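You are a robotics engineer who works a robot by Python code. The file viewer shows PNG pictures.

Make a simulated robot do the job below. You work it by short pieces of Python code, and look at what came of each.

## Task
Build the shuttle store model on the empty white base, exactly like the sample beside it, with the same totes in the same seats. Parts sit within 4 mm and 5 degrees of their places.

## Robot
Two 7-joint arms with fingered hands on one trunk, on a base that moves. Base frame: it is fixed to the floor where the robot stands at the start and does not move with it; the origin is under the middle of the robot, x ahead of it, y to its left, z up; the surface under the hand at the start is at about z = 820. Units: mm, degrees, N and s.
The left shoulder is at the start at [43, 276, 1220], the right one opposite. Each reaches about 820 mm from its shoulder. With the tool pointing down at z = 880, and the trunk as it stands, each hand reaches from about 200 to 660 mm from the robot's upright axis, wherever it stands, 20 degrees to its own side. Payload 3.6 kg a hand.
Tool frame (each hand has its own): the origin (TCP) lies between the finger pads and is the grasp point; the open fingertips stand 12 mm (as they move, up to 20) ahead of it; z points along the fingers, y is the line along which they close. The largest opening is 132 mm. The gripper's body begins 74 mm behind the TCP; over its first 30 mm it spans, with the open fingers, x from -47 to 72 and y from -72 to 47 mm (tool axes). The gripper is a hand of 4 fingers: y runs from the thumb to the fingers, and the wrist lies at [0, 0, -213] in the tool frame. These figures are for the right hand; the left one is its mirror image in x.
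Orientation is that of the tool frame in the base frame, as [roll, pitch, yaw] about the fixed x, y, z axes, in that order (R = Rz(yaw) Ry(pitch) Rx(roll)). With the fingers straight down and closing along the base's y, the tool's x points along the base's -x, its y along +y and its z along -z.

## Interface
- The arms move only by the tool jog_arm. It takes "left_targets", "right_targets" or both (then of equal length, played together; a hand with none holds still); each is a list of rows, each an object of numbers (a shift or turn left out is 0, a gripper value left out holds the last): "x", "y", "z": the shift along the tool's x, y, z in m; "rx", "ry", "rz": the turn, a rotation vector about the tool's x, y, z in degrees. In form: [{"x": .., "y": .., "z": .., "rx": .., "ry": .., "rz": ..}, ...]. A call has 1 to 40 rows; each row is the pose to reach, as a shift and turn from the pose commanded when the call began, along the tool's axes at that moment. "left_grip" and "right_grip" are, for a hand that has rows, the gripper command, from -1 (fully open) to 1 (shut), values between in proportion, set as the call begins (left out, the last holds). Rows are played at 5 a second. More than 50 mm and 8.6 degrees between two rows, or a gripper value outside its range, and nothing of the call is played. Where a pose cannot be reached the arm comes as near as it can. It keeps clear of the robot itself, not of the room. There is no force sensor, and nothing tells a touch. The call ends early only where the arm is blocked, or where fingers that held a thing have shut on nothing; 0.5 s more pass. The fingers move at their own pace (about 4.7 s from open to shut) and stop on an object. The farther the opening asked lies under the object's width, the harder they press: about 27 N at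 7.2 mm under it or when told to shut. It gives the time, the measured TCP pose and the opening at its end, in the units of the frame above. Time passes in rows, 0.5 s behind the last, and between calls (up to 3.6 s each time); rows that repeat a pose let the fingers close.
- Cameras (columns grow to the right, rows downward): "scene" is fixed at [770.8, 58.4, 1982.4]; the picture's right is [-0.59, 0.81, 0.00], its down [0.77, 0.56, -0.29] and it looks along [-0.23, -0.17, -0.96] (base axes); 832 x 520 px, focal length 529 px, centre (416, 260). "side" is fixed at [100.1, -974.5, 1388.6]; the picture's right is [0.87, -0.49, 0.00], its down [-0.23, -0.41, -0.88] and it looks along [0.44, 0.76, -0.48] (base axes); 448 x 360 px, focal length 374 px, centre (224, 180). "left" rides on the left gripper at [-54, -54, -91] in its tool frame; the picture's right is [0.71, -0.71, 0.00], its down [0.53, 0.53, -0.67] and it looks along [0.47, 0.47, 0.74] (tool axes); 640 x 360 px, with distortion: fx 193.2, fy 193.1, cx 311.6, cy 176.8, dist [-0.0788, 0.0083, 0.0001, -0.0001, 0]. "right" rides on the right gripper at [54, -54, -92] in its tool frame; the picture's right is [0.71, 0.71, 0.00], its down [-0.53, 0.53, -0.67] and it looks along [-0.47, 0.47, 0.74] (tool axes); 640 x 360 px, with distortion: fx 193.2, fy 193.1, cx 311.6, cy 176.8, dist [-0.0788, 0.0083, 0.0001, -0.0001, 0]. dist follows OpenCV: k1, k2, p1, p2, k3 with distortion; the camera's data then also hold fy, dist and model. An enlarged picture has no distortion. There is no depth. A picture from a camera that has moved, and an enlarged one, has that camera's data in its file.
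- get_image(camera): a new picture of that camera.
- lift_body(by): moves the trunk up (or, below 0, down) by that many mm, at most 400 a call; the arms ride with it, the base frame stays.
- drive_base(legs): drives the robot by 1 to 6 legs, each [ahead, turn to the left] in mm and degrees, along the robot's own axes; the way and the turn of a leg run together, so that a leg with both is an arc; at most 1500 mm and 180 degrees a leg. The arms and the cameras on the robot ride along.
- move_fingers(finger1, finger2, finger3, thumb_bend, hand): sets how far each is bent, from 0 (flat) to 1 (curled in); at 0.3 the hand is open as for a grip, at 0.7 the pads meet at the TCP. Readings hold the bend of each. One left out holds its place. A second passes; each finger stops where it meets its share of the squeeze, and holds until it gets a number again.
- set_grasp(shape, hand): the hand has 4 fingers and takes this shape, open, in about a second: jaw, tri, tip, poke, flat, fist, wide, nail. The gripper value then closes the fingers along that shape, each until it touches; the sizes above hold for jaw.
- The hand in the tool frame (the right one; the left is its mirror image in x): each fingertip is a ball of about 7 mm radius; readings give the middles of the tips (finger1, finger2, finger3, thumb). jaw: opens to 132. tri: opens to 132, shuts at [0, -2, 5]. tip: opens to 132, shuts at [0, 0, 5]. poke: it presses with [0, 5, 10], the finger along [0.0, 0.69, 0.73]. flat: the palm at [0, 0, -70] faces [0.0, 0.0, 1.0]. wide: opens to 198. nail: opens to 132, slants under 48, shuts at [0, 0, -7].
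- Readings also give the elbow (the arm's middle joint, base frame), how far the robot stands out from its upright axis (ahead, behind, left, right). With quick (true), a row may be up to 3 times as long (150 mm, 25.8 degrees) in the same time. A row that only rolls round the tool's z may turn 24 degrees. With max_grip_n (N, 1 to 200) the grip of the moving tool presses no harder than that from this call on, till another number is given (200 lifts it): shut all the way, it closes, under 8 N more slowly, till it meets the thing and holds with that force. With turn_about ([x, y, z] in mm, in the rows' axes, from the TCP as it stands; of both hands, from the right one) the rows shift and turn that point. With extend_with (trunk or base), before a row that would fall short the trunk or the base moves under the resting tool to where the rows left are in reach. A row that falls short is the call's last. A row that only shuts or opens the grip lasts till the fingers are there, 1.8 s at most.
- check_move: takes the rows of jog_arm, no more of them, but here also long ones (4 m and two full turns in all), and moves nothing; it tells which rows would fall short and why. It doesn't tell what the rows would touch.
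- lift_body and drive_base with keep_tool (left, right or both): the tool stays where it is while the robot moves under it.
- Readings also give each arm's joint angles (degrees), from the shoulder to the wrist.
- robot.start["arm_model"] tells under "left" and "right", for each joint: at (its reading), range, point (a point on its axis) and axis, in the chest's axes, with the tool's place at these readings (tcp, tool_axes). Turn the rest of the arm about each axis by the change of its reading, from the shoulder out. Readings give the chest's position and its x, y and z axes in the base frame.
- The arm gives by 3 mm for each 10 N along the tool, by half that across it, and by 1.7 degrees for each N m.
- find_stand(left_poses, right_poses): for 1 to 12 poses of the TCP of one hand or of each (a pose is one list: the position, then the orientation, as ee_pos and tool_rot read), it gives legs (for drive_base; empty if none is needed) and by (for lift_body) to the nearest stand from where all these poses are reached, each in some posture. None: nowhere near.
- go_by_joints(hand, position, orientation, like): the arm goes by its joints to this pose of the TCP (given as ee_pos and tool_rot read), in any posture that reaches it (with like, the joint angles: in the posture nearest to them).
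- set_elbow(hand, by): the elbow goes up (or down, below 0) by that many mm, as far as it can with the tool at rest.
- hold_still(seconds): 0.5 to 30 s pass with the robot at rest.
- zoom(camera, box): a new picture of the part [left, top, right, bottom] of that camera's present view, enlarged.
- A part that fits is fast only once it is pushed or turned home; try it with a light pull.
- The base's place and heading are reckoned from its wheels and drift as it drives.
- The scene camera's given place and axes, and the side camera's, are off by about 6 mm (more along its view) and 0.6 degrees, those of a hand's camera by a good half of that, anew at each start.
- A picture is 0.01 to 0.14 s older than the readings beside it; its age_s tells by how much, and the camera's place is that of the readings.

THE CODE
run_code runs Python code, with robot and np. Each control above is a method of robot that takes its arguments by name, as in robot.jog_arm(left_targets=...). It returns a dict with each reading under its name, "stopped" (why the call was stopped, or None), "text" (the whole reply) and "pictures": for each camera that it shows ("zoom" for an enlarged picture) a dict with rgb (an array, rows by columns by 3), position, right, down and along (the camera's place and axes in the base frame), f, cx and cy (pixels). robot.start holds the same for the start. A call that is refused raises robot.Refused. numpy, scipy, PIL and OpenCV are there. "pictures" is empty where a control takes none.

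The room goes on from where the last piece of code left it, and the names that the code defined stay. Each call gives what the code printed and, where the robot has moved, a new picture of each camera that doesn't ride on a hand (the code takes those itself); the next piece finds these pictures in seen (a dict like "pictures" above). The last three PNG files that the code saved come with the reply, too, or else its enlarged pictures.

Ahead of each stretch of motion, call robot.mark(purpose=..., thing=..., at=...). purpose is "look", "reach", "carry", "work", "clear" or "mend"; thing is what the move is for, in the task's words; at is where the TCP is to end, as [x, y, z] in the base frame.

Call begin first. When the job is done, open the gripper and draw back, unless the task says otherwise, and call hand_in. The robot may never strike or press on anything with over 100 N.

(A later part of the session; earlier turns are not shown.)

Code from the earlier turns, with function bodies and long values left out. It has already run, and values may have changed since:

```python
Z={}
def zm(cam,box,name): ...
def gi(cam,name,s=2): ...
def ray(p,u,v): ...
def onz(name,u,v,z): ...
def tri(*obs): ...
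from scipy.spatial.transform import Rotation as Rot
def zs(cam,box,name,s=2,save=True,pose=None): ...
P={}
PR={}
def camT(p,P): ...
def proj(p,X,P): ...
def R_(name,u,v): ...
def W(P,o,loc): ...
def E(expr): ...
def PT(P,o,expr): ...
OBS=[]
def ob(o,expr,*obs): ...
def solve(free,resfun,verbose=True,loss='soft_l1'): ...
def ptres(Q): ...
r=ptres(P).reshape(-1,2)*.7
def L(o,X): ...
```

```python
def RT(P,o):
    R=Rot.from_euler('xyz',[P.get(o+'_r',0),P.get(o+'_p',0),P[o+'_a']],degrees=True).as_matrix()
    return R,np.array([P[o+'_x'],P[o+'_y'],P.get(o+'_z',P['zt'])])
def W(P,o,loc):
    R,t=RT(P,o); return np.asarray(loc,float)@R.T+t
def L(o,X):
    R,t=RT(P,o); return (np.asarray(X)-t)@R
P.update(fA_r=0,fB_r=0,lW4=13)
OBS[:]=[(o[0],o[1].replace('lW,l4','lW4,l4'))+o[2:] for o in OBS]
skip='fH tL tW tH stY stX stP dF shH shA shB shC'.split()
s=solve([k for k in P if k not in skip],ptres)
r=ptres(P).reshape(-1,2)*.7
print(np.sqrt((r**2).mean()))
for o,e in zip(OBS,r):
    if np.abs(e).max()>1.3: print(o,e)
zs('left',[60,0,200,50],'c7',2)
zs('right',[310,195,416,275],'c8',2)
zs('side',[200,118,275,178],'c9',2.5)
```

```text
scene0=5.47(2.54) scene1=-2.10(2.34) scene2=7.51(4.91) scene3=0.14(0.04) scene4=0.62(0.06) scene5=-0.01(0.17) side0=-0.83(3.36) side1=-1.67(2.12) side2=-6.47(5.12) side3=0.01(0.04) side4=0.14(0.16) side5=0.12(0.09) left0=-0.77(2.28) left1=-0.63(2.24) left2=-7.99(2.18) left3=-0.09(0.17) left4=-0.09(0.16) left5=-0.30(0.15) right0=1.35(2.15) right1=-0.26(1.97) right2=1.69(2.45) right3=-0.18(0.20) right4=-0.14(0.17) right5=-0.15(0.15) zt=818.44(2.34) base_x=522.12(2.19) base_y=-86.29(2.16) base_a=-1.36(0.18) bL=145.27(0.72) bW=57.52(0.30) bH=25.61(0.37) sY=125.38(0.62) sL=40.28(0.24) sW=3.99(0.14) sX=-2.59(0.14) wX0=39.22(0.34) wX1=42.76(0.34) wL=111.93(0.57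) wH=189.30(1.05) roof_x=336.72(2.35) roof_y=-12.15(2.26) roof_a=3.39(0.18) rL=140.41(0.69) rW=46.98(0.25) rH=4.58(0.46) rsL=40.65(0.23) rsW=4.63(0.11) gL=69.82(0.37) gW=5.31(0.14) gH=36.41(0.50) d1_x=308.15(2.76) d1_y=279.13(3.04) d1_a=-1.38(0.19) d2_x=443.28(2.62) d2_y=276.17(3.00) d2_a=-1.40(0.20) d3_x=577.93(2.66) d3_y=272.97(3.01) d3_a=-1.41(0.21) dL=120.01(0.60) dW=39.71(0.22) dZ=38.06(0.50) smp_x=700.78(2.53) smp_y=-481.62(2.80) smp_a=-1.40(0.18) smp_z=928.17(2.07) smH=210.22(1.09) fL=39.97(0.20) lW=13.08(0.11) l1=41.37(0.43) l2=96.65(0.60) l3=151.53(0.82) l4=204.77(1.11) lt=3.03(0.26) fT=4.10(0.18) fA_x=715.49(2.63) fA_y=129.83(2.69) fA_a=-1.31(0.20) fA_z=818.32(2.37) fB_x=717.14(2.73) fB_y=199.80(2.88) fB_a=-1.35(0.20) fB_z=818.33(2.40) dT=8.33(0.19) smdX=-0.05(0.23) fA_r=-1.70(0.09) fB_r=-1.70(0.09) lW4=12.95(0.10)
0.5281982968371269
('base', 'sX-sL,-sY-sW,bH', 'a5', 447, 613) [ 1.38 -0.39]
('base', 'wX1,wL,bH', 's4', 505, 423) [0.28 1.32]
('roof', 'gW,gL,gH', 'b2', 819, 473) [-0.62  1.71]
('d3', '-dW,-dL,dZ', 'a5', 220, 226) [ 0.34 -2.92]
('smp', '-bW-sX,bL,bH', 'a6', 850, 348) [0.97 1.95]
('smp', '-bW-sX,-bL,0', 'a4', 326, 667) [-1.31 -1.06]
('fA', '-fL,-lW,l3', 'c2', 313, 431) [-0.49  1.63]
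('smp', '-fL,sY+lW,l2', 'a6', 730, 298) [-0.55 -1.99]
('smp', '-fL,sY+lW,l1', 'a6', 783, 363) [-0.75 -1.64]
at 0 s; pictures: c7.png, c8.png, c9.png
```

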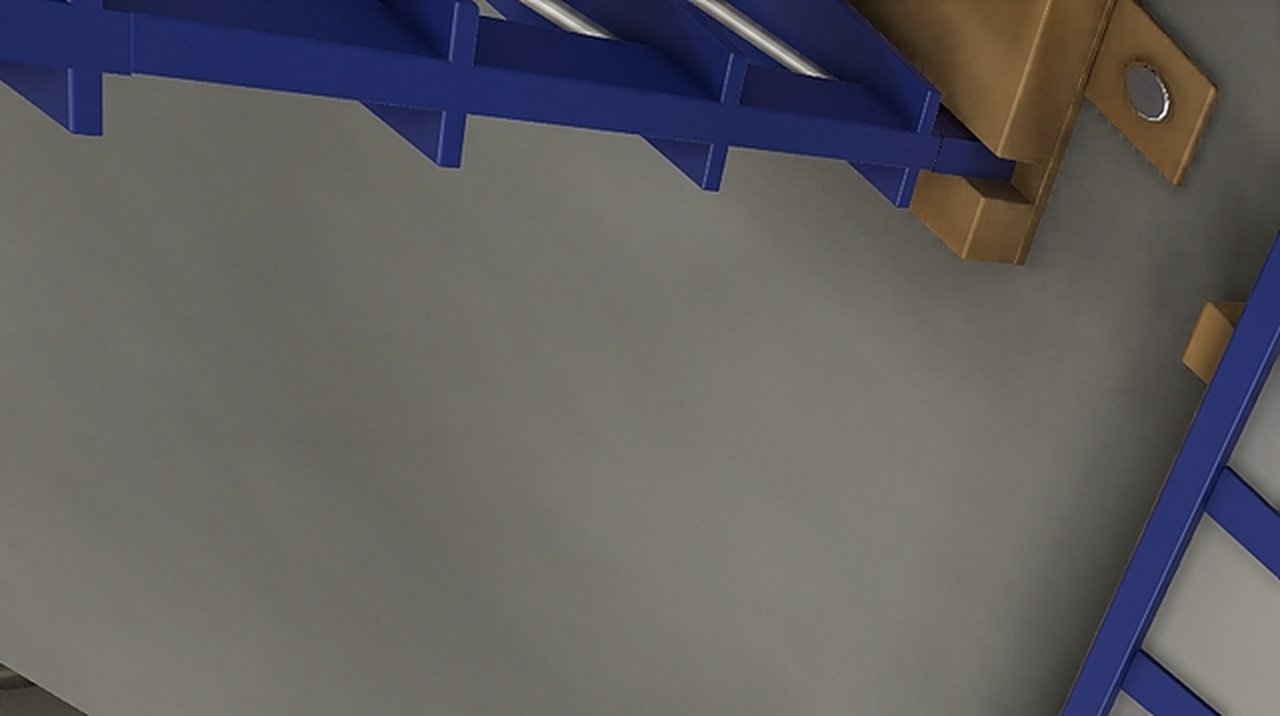

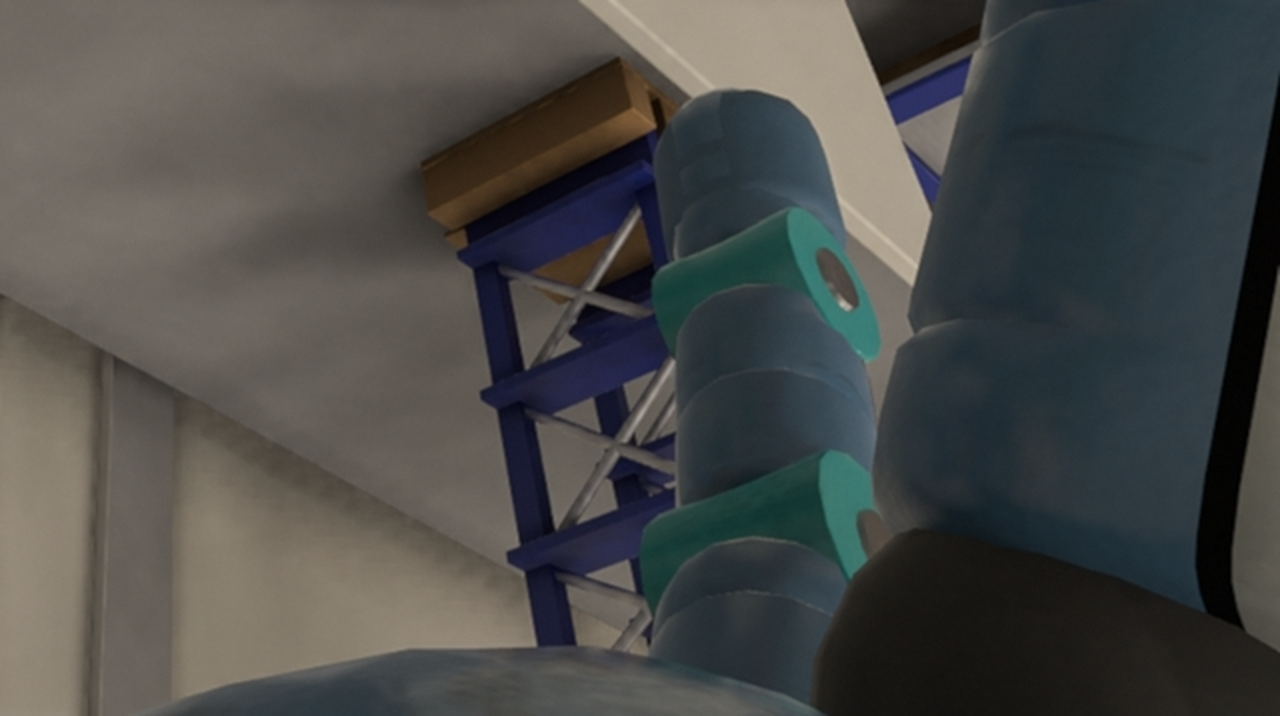

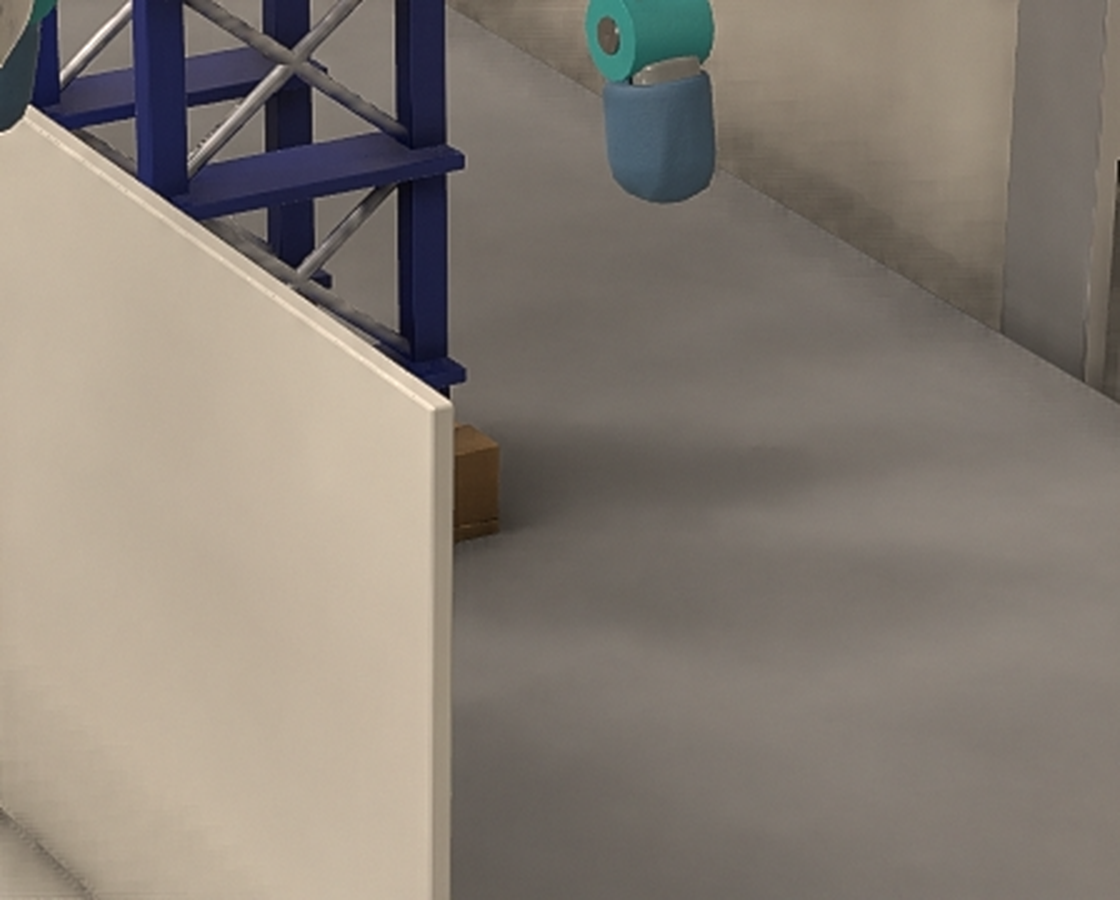

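```python
zs('side',[0,0,200,360],'e1',2.5)
zs('scene',[440,60,700,260],'e2',1.5)
zs('left',[135,0,185,28],'e3',2)
print('table corners',onz('s6',765,258,P['zt']),onz('s3',143,374,P['zt']),onz('b1',915,0,P['zt']),onz('b2',545,8,P['zt']))
D=[180,0,180]
print(robot.find_stand(left_poses=[[716,136,1035]+D,[717,206,1035]+D,[522,39,1035]+D,[516,-211,1035]+D]))
print(robot.find_stand(right_poses=[[714,-228,835]+D,[400,-560,835]+D,[310,364,865]+D,[445,361,865]+D,[578,301,865]+D]))
```

```text
table corners [256.67 544.83 818.44] [ 923.82 -719.95  818.44] [ 230.39 -441.91  818.44] [ 239.43 -105.14  818.44]
{'stopped': None, 'text': 'legs: [[0.0, -26.6], [167.7, 0.0], [0.0, 11.6]]\nby: 0.0', 'legs': [[0.0, -26.6], [167.7, 0.0], [0.0, 11.6]], 'by': 0.0, 'pictures': {}}
{'stopped': None, 'text': 'legs: [[75.0, 0.0], [0.0, 60.0]]\nby: -100.0', 'legs': [[75.0, 0.0], [0.0, 60.0]], 'by': -100.0, 'pictures': {}}
at 0 s; pictures: scene, side, e1.png, e2.png, e3.png
```

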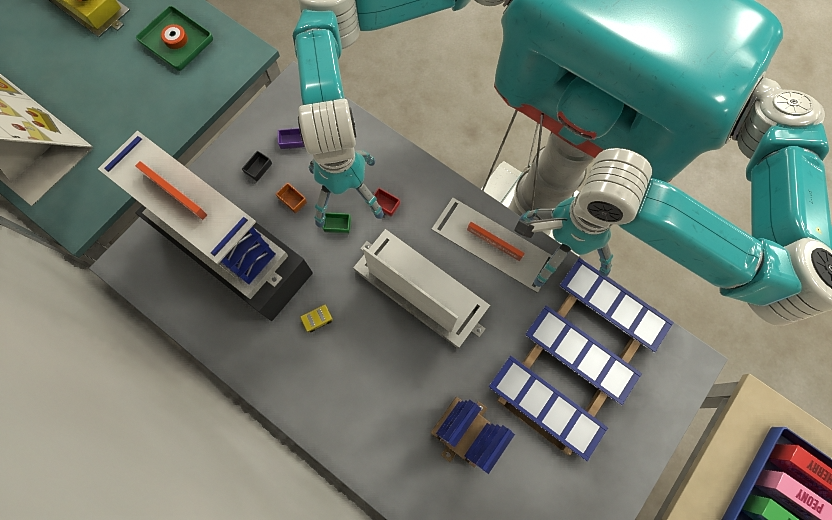

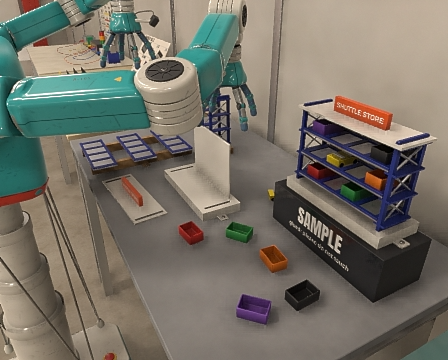

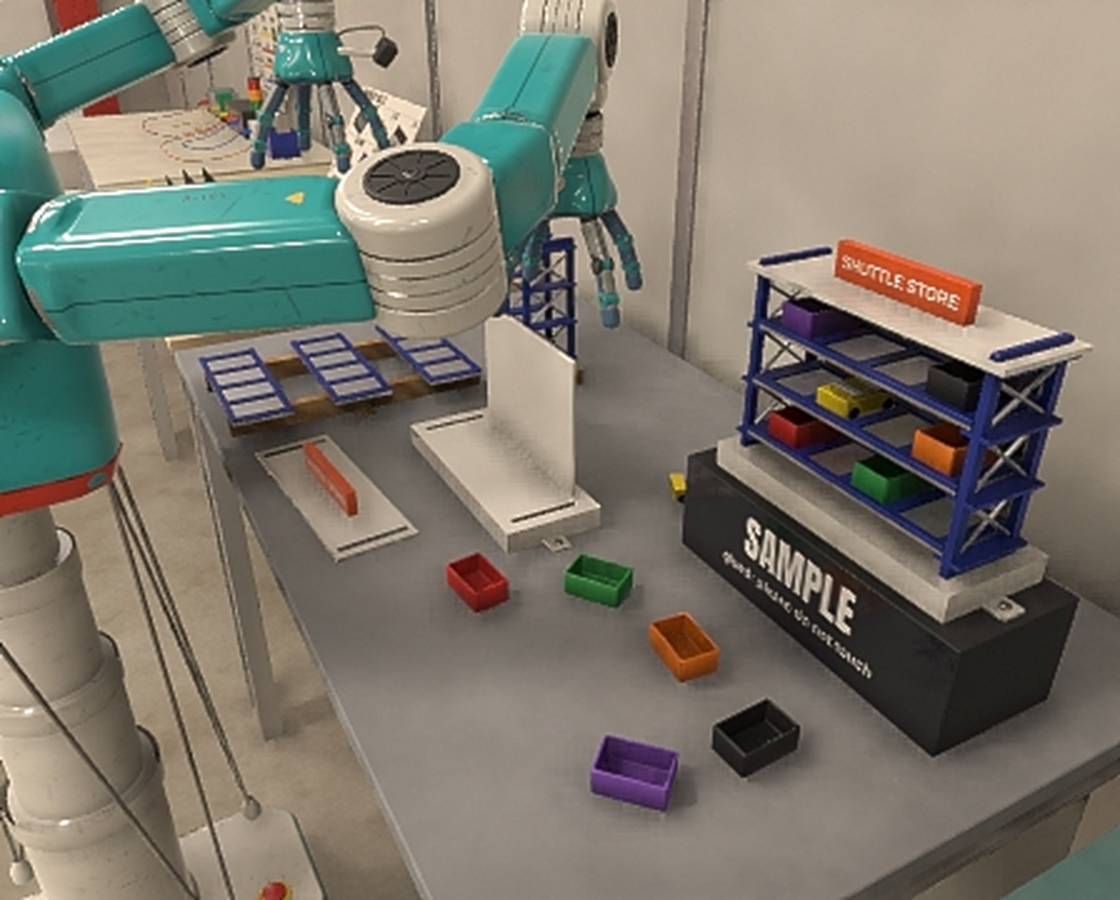

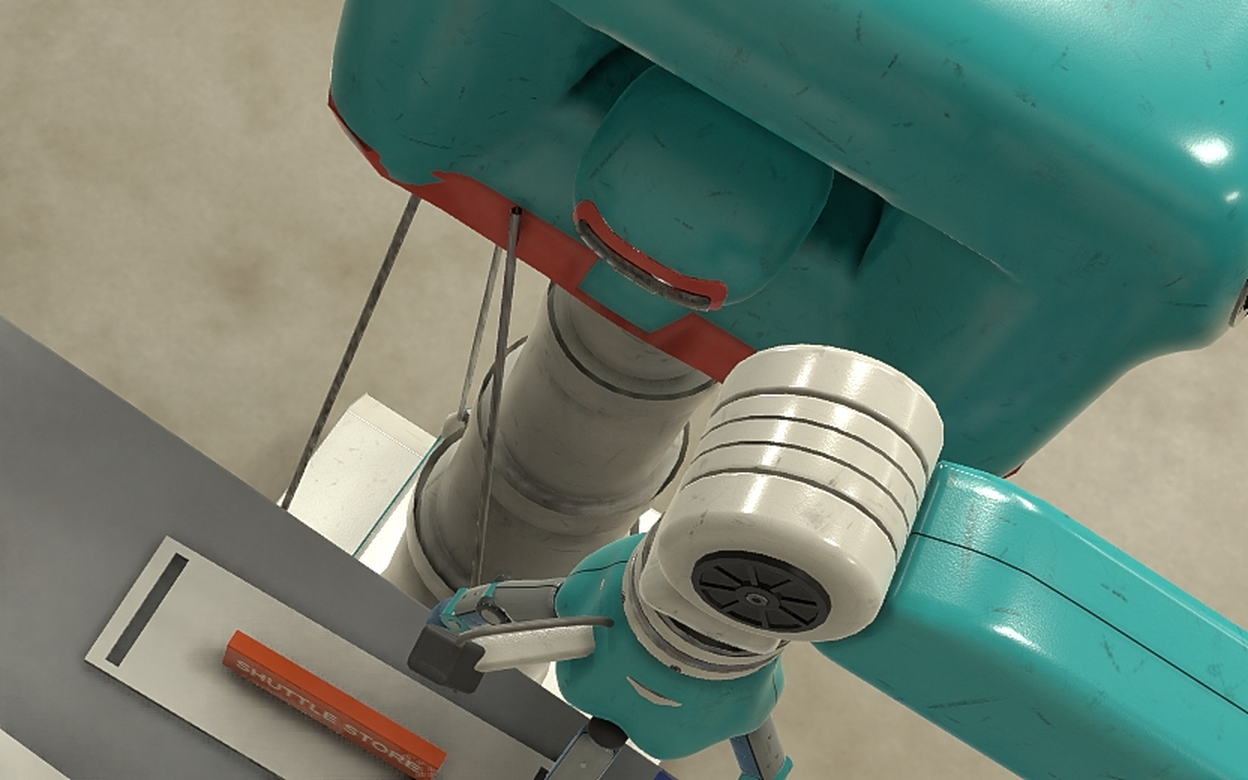

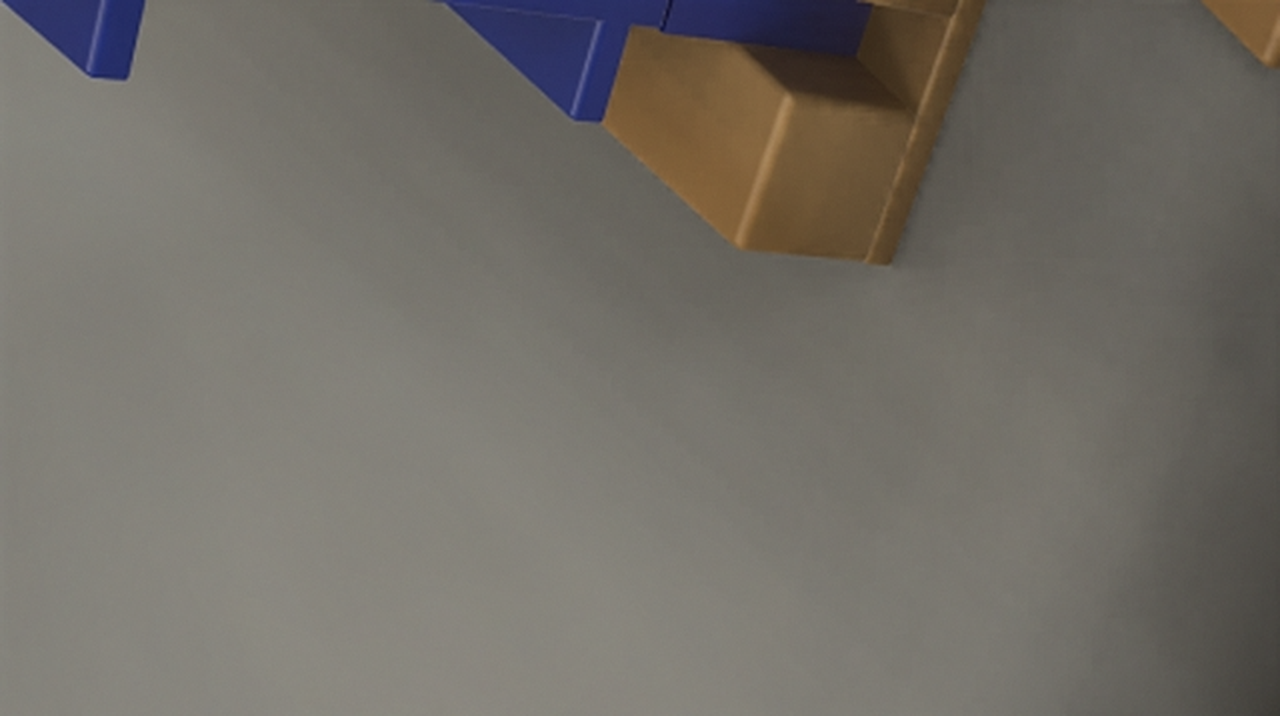

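```python
zs('right',[150,50,490,200],'g1',2)
zs('right',[230,195,400,275],'g2',2)
zs('side',[92,10,167,70],'g3',2.5)
print('cable',tri(('e2',516,210),('e1',110,472)), tri(('e2',416,196),('e1',113,490)))
```

```text
cable (array([ 95.5, -87.3, 960.4]), [18.0, 18.0]) (array([ 104. , -135.6,  957.3]), [4.9, 4.9])
at 0 s; pictures: g1.png, g2.png, g3.png
```

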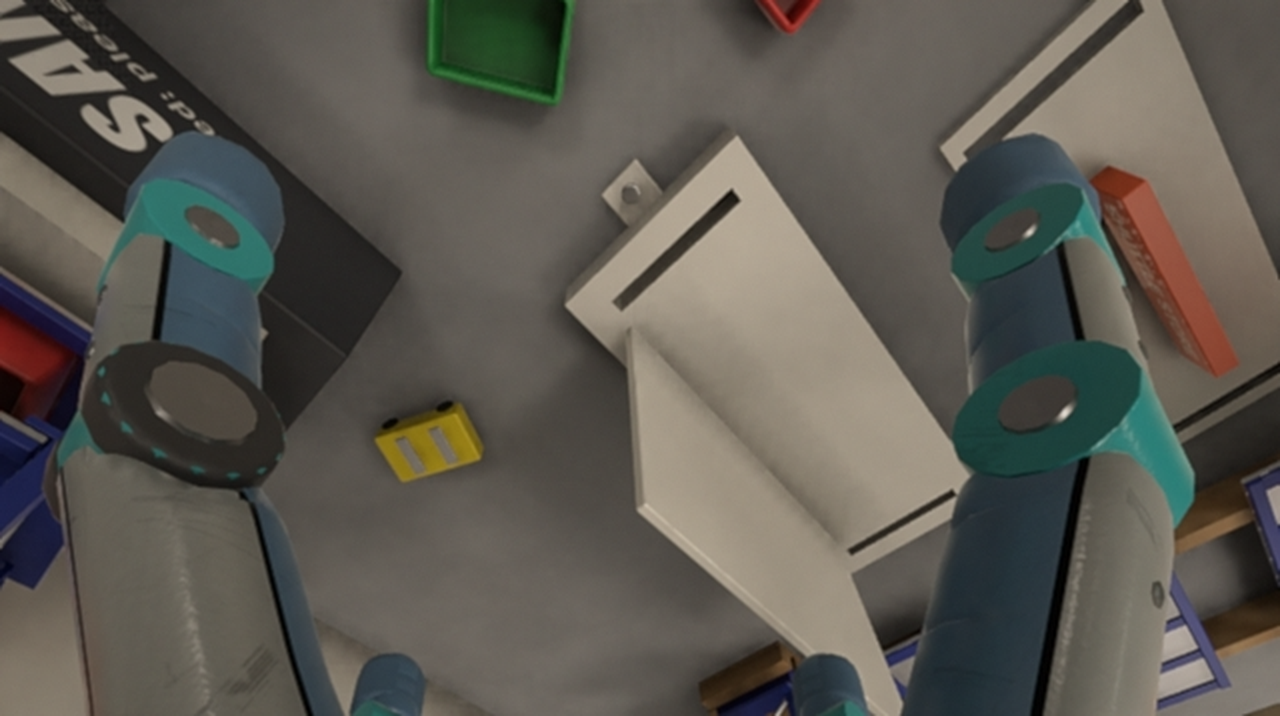

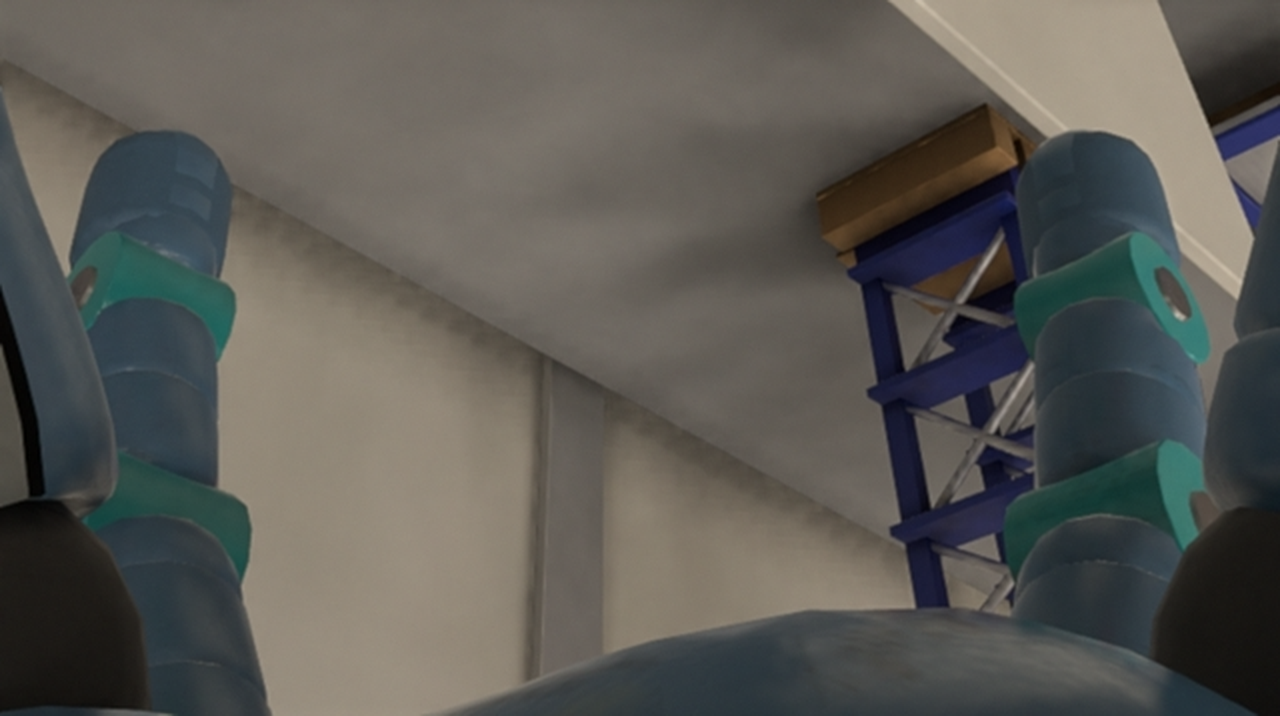

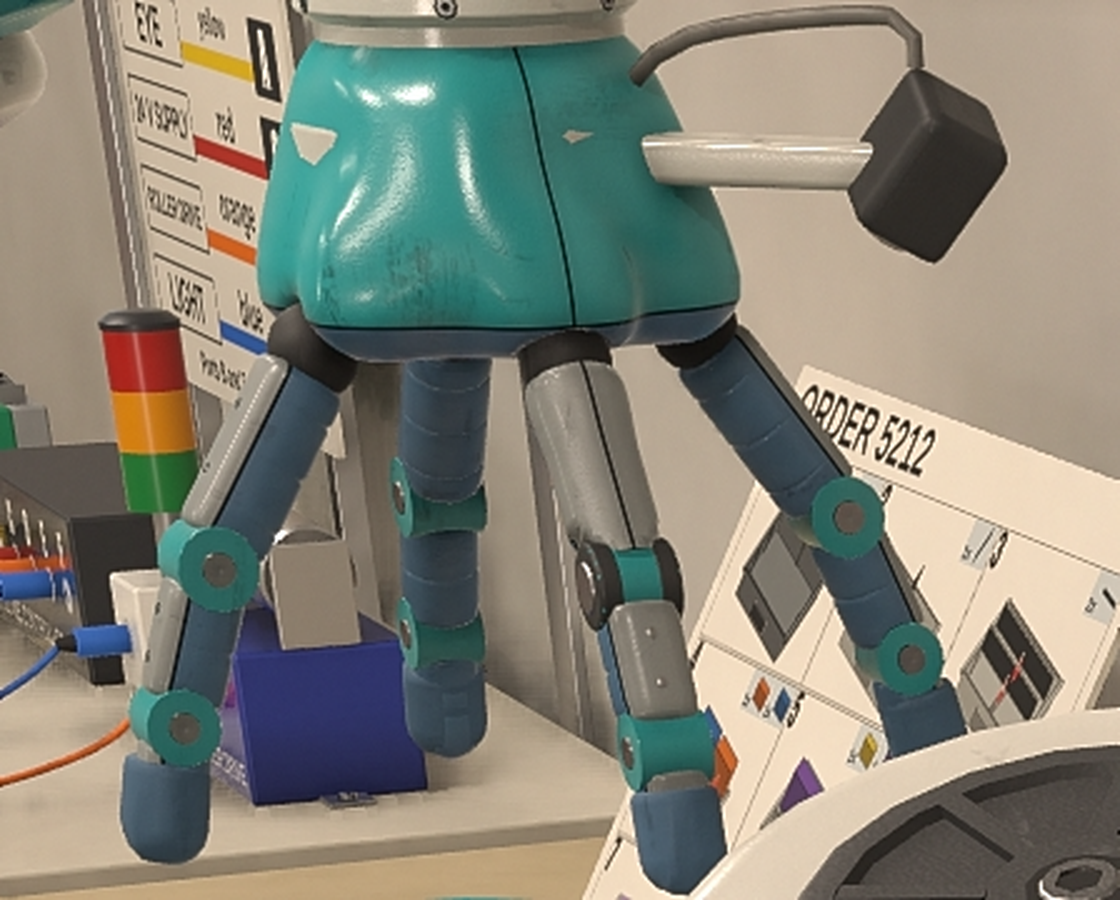

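```python
zs('left',[150,60,490,210],'g4',2)
zs('left',[225,195,395,275],'g5',2)
zs('scene',[290,145,410,232],'g6',1.5)
```

```text
at 0 s; pictures: g4.png, g5.png, g6.png
```

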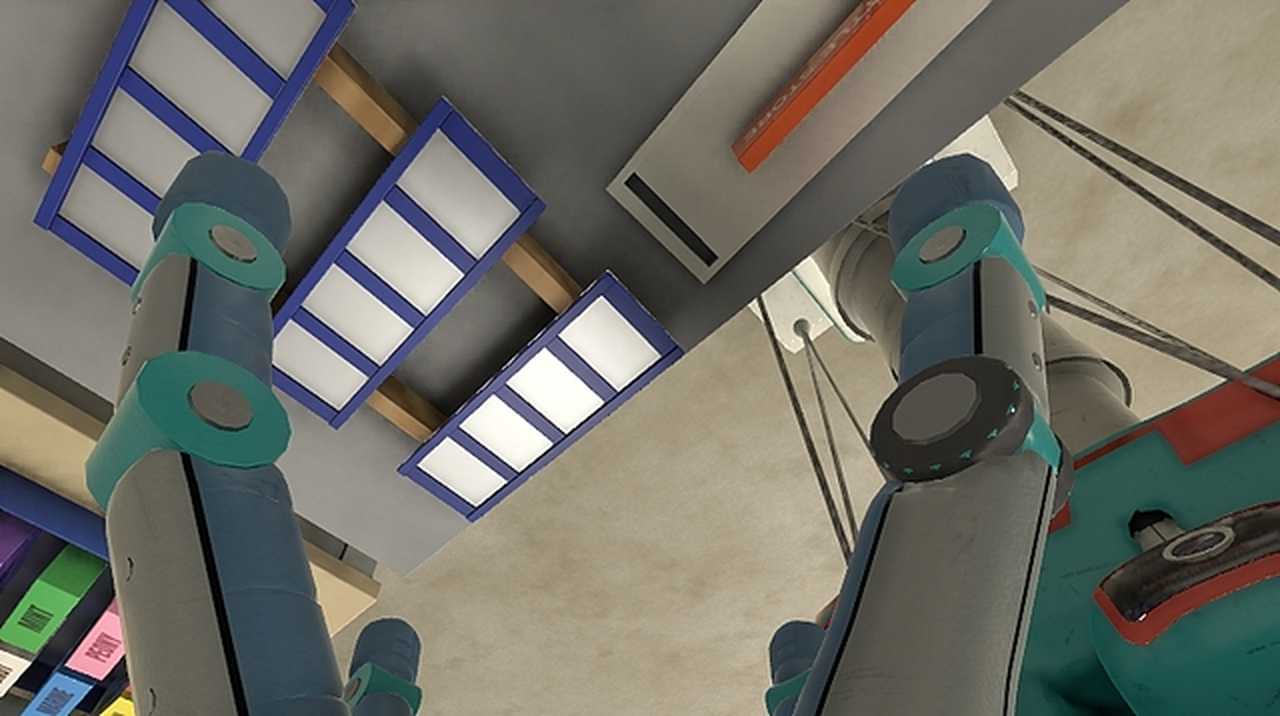

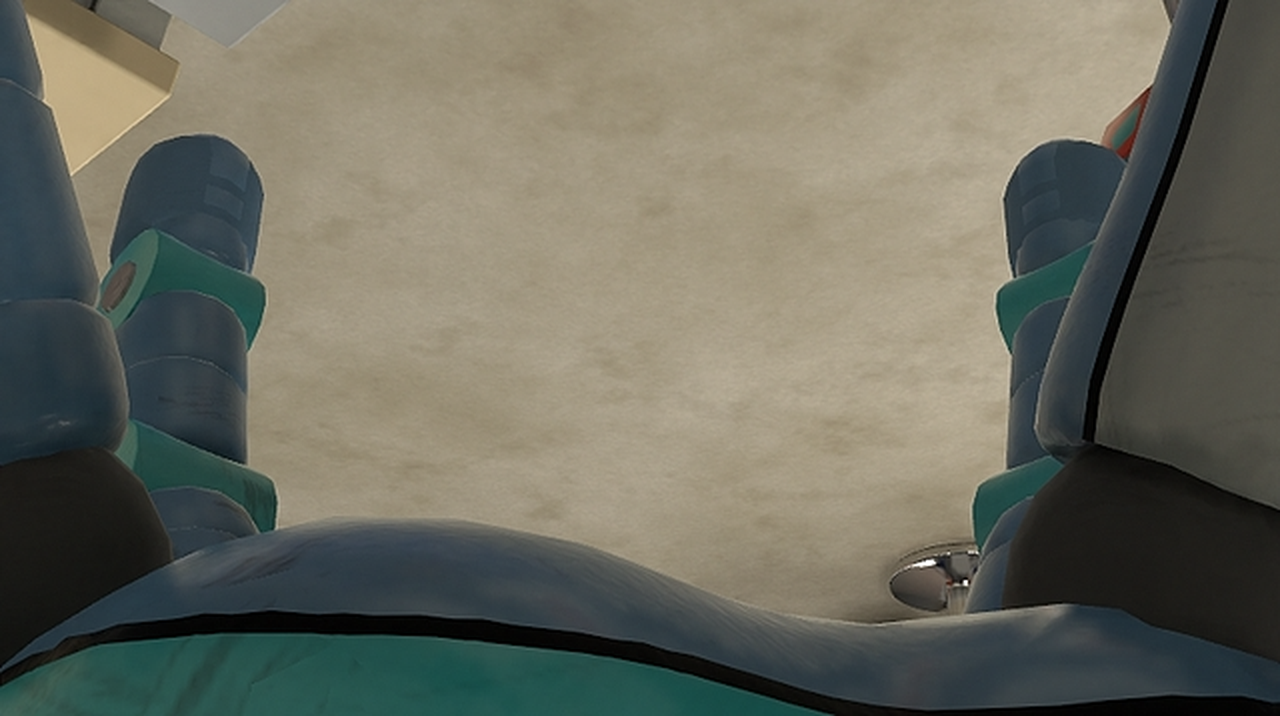

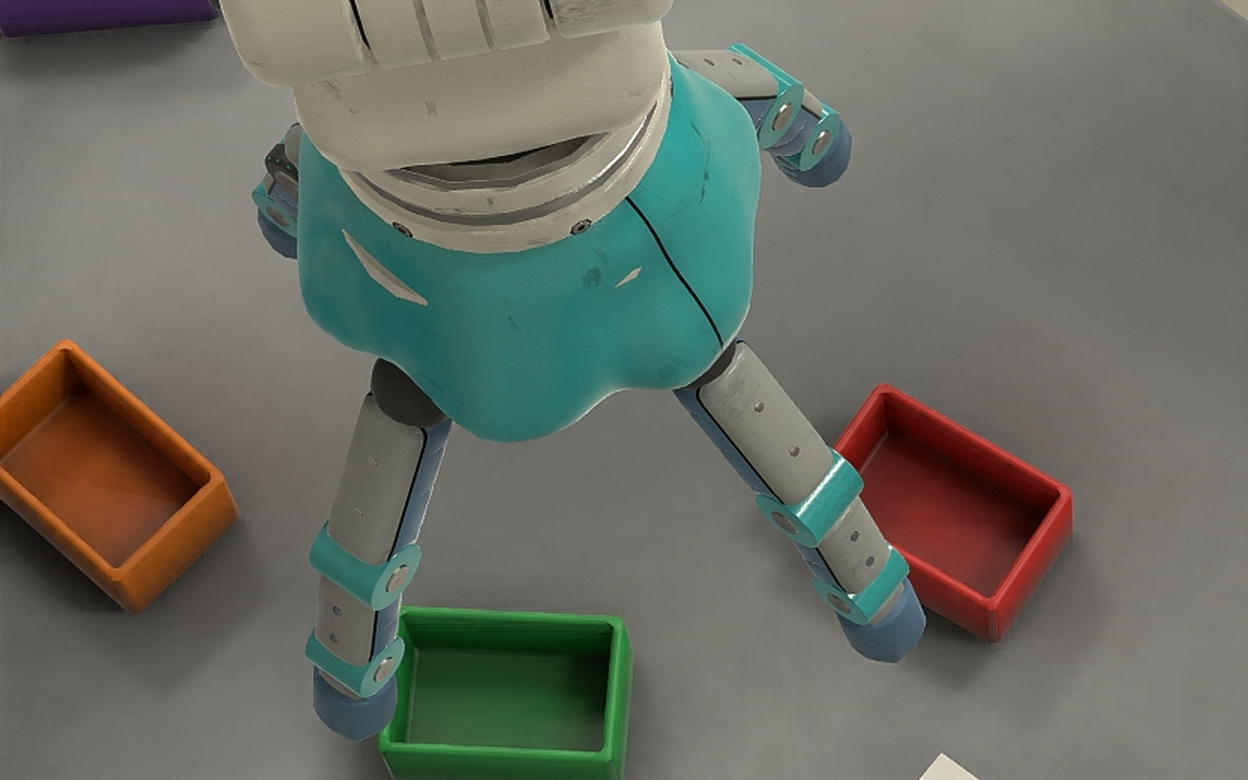

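```python
def orth(M):
    u,_,vt=np.linalg.svd(M); return u@vt
a_,b_=0.6677,0.7444; h_=np.sqrt(.5)
MOUNT={'right':(orth(np.array([[h_,h_,0],[-b_*h_,b_*h_,-a_],[-a_*h_,a_*h_,b_]]).T),np.array([54,-54,-91.5])),
       'left':(orth(np.array([[h_,-h_,0],[b_*h_,b_*h_,-a_],[a_*h_,a_*h_,b_]]).T),np.array([-54,-54,-91.5]))}
HR={}
def rv(v):
    v=np.radians(v); t=np.linalg.norm(v)
    if t<1e-12: return np.eye(3)
    k=v/t;K=np.array([[0,-k[2],k[1]],[k[2],0,-k[0]],[-k[1],k[0],0]]); return np.eye(3)+np.sin(t)*K+(1-np.cos(t))*K@K
def eul(e):
    return rv([0,0,e[2]])@rv([0,e[1],0])@rv([e[0],0,0])
def reg_pose(rd,pose):
    for h in ('left','right'):
        o=f'H{h}{pose}'; HR[o]=(eul(rd[h+'_tool_rot']),np.array(rd[h+'_ee_pos']))
        for i in range(6): P[f'{o}_{i}']=0.;PR[f'{o}_{i}']=(0,.6 if i<3 else .1)
reg_pose(robot.start,0)
def RT(P,o):
    if o in HR:
        R,t=HR[o]; return rv([P[o+'_3'],P[o+'_4'],P[o+'_5']])@R,t+[P[o+'_0'],P[o+'_1'],P[o+'_2']]
    return eul([P.get(o+'_r',0),P.get(o+'_p',0),P[o+'_a']]),np.array([P[o+'_x'],P[o+'_y'],P.get(o+'_z',P['zt'])])
def camT(p,P):
    c=p['cam']
    if c in MOUNT:
        Rh,th=RT(P,f"H{c}{p['pose']}"); R=Rh@MOUNT[c][0]; o=th+Rh@MOUNT[c][1]
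    else:
        R=np.stack([p['right'],p['down'],p['along']],1); o=np.array(p['position'])
    return o+R@np.array([P[c+'0'],P[c+'1'],P[c+'2']]), R@rv([P[c+'3'],P[c+'4'],P[c+'5']])
P.update(mr=58,mz=-35,mh=9,mt=10,dr=68,dz=-10,dh=8)
o='Hright0'
ob(o,'dh,-dr,dz',('g1',212,227),('c2',758,486));ob(o,'mt,-mr,mz',('g1',203,400),('c2',716,283))
ob(o,'dr,-dh,dz',('g1',1011,230));ob(o,'mr,-mh,mz',('g1',1037,403),('c2',231,243))
ob(o,'-dr,-dh,dz',('g2',84,287),('c2',955,289));ob(o,'-mr,-mh,mz',('c2',910,131))
ob(o,'dh,dr,dz',('g2',1172,294),('c2',304,236))
ob(o,'-mr,mh,mz',('g6',397,579));ob(o,'-dr,dh,dz',('g6',385,670));ob(o,'-mh,mr,mz',('g6',784,522));ob(o,'-dh,dr,dz',('g6',838,603))
ob(o,'mr,mh,mz',('g6',783,116));ob(o,'dr,dh,dz',('g6',821,142));ob(o,'-dh,-dr,dz',('g6',277,216))
o='Hleft0'
ob(o,'-dr,-dh,dz',('g4',232,242),('g3',911,657));ob(o,'-mr,-mh,mz',('g4',220,404),('g3',848,517))
ob(o,'-dh,-dr,dz',('g4',941,244),('b2',848,213));ob(o,'-mt,-mr,mz',('g4',933,408),('b2',915,194))
ob(o,'-dh,dr,dz',('g5',120,285))
ob(o,'mr,-mh,mz',('g3',218,569));ob(o,'dr,-dh,dz',('g3',182,729));ob(o,'mt,-mr,mz',('g3',590,583));ob(o,'dh,-dr,dz',('g3',627,752))
ob(o,'mh,mr,mz',('g3',399,494));ob(o,'dh,dr,dz',('g3',406,633))
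ob('fB','-fL,lW4,l4',('c7',72,134));ob('fB','-fL,lW,l3',('c7',440,167));ob('fB','-fL,lW,l2',('c7',703,190));ob('fB','-fL,lW,l1',('c7',897,207));ob('fB','-fL,-lW,l1',('c7',930,90));ob('fB','-fL,-lW,l2',('c7',731,53))
ob('smp','-rW,rL,smH',('c5',403,566));ob('smp','rW,rL,smH',('c5',351,671))
OBS[:]=[o for o in OBS if o[2:]!=('a5',220,226)]
PR['zt']=(820,2); PR['fL']=(40,.15);PR['dL']=(120,.2);PR['rL']=(140,.3)
def ptres(Q):
    r=[];cc={};oc={}
    for o,e,n,u,v in OBS:
        p=Z[n];s=p.get('s',1);k=(p['cam'],p['pose'])
        if k not in cc: cc[k]=camT(p,Q)
        if o not in oc: oc[o]=RT(Q,o)
        q=(oc[o][0]@np.array(eval(E(e),{},Q))+oc[o][1]-cc[k][0])@cc[k][1]
        sg=np.hypot(.7,(0.12*p['f']/q[2]) if o in HR else 0)
        r+=[(p['cx']+p['f']*q[0]/q[2]-u/s)/sg,(p['cy']+p['f']*q[1]/q[2]-v/s)/sg]
    return np.array(r)
s=solve([k for k in P if k not in skip],ptres)
r=ptres(P).reshape(-1,2)*.7
print(np.sqrt((r**2).mean()))
for o,e in zip(OBS,r):
    if np.abs(e).max()>1.3: print(o,e)
for n,u,v,h,pl in [('c2',809,650,'Hright0',0),('c2',950,426,'Hright0',1),('g3',165,863,'Hleft0',1),('g3',446,757,'Hleft0',0)]:
    o_,d_=R_(n,u,v); R,t=RT(P,h); o_=(o_-t)@R; d_=d_@R
    print([round(float(np.linalg.norm(np.cross(np.array(c)-o_,d_))),1) for c in [(73,0,5),(0,73,5),(-73,0,5),(0,-73,5)]])
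```

```text
scene0=2.85(0.81) scene1=-3.05(0.84) scene2=8.05(1.88) scene3=0.17(0.04) scene4=0.60(0.04) scene5=0.06(0.07) side0=1.13(1.30) side1=-1.44(1.48) side2=-7.47(1.46) side3=0.01(0.03) side4=0.16(0.07) side5=0.15(0.04) left0=2.89(0.20) left1=-2.18(1.05) left2=-8.18(1.19) left3=-0.04(0.08) left4=-0.24(0.09) left5=-0.27(0.07) right0=-1.32(0.18) right1=-0.19(1.05) right2=1.34(1.18) right3=-0.15(0.08) right4=-0.00(0.07) right5=-0.08(0.07) zt=819.66(1.53) base_x=522.96(0.49) base_y=-89.62(0.48) base_a=-1.40(0.08) bL=145.06(0.20) bW=57.44(0.13) bH=25.55(0.36) sY=125.21(0.16) sL=40.27(0.15) sW=3.98(0.14) sX=-2.58(0.14) wX0=39.18(0.28) wX1=42.73(0.27) wL=111.85(0.21) wH=188.93(0.54) roof_x=337.86(0.50) roof_y=-15.34(0.53) roof_a=3.30(0.08) rL=140.24(0.17) rW=46.95(0.11) rH=4.47(0.45) rsL=40.60(0.13) rsW=4.63(0.11) gL=69.70(0.16) gW=5.29(0.13) gH=36.35(0.47) d1_x=309.67(0.69) d1_y=275.47(0.76) d1_a=-1.43(0.11) d2_x=444.58(0.67) d2_y=272.39(0.70) d2_a=-1.45(0.11) d3_x=579.14(0.70) d3_y=269.07(0.70) d3_a=-1.50(0.13) dL=119.88(0.14) dW=39.63(0.12) dZ=38.10(0.47) smp_x=701.04(0.71) smp_y=-484.63(0.69) smp_a=-1.45(0.08) smp_z=929.23(1.54) smH=209.76(0.45) fL=39.91(0.06) lW=13.02(0.07) l1=41.24(0.38) l2=96.47(0.39) l3=151.22(0.41) l4=204.45(0.48) lt=3.01(0.25) fT=4.09(0.18) fA_x=716.34(0.60) fA_y=126.00(0.65) fA_a=-1.37(0.12) fA_z=819.51(1.58) fB_x=718.08(0.65) fB_y=195.85(0.69) fB_a=-1.45(0.11) fB_z=819.90(1.58) dT=8.31(0.18) smdX=-0.01(0.23) fA_r=-1.76(0.08) fB_r=-1.76(0.07) lW4=12.95(0.07) Hleft0_0=-0.14(0.48) Hleft0_1=-0.08(0.48) Hleft0_2=0.65(0.44) Hleft0_3=0.03(0.07) Hleft0_4=-0.03(0.08) Hleft0_5=-0.01(0.08) Hright0_0=0.19(0.48) Hright0_1=0.11(0.48) Hright0_2=-0.62(0.43) Hright0_3=0.08(0.07) Hright0_4=0.06(0.07) Hright0_5=-0.02(0.07) mr=59.14(0.11) mz=-38.70(1.56) mh=7.62(0.13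) mt=7.64(0.18) dr=69.41(0.12) dz=-11.74(1.56) dh=6.84(0.09)
0.7456608792237993
('base', 'wX1,wL,bH', 's4', 505, 423) [0.36 1.3 ]
('roof', 'gW,gL,gH', 'b2', 819, 473) [-0.71  1.59]
('smp', '-bW-sX,bL,bH', 'a6', 850, 348) [0.85 2.  ]
('fA', '-fL,-lW,l3', 'c2', 313, 431) [-0.55  1.65]
('fB', '-fL,lW4,l4', 'c1', 985, 378) [-0.62  1.33]
('smp', '-fL,sY+lW,l2', 'a6', 730, 298) [-0.79 -1.98]
('smp', '-fL,sY+lW,l1', 'a6', 783, 363) [-0.89 -1.58]
('Hright0', 'dh,-dr,dz', 'g1', 212, 227) [2.49 0.16]
('Hright0', 'dh,dr,dz', 'g2', 1172, 294) [-0.24 -1.44]
('Hright0', '-dr,dh,dz', 'g6', 385, 670) [-1.71 -0.13]
('Hright0', '-dh,dr,dz', 'g6', 838, 603) [1.52 0.  ]
('Hleft0', '-mt,-mr,mz', 'g4', 933, 408) [ 1.71 -0.2 ]
('smp', '-rW,rL,smH', 'c5', 403, 566) [-4.49  9.35]
('smp', 'rW,rL,smH', 'c5', 351, 671) [ 0.92 -1.71]
[102.4, 95.2, 48.9, 8.1]
[122.3, 103.1, 8.0, 31.2]
[8.1, 62.7, 145.1, 88.8]
[51.2, 8.0, 90.5, 42.6]
at 0 s; pictures: none, as the robot has not moved
```

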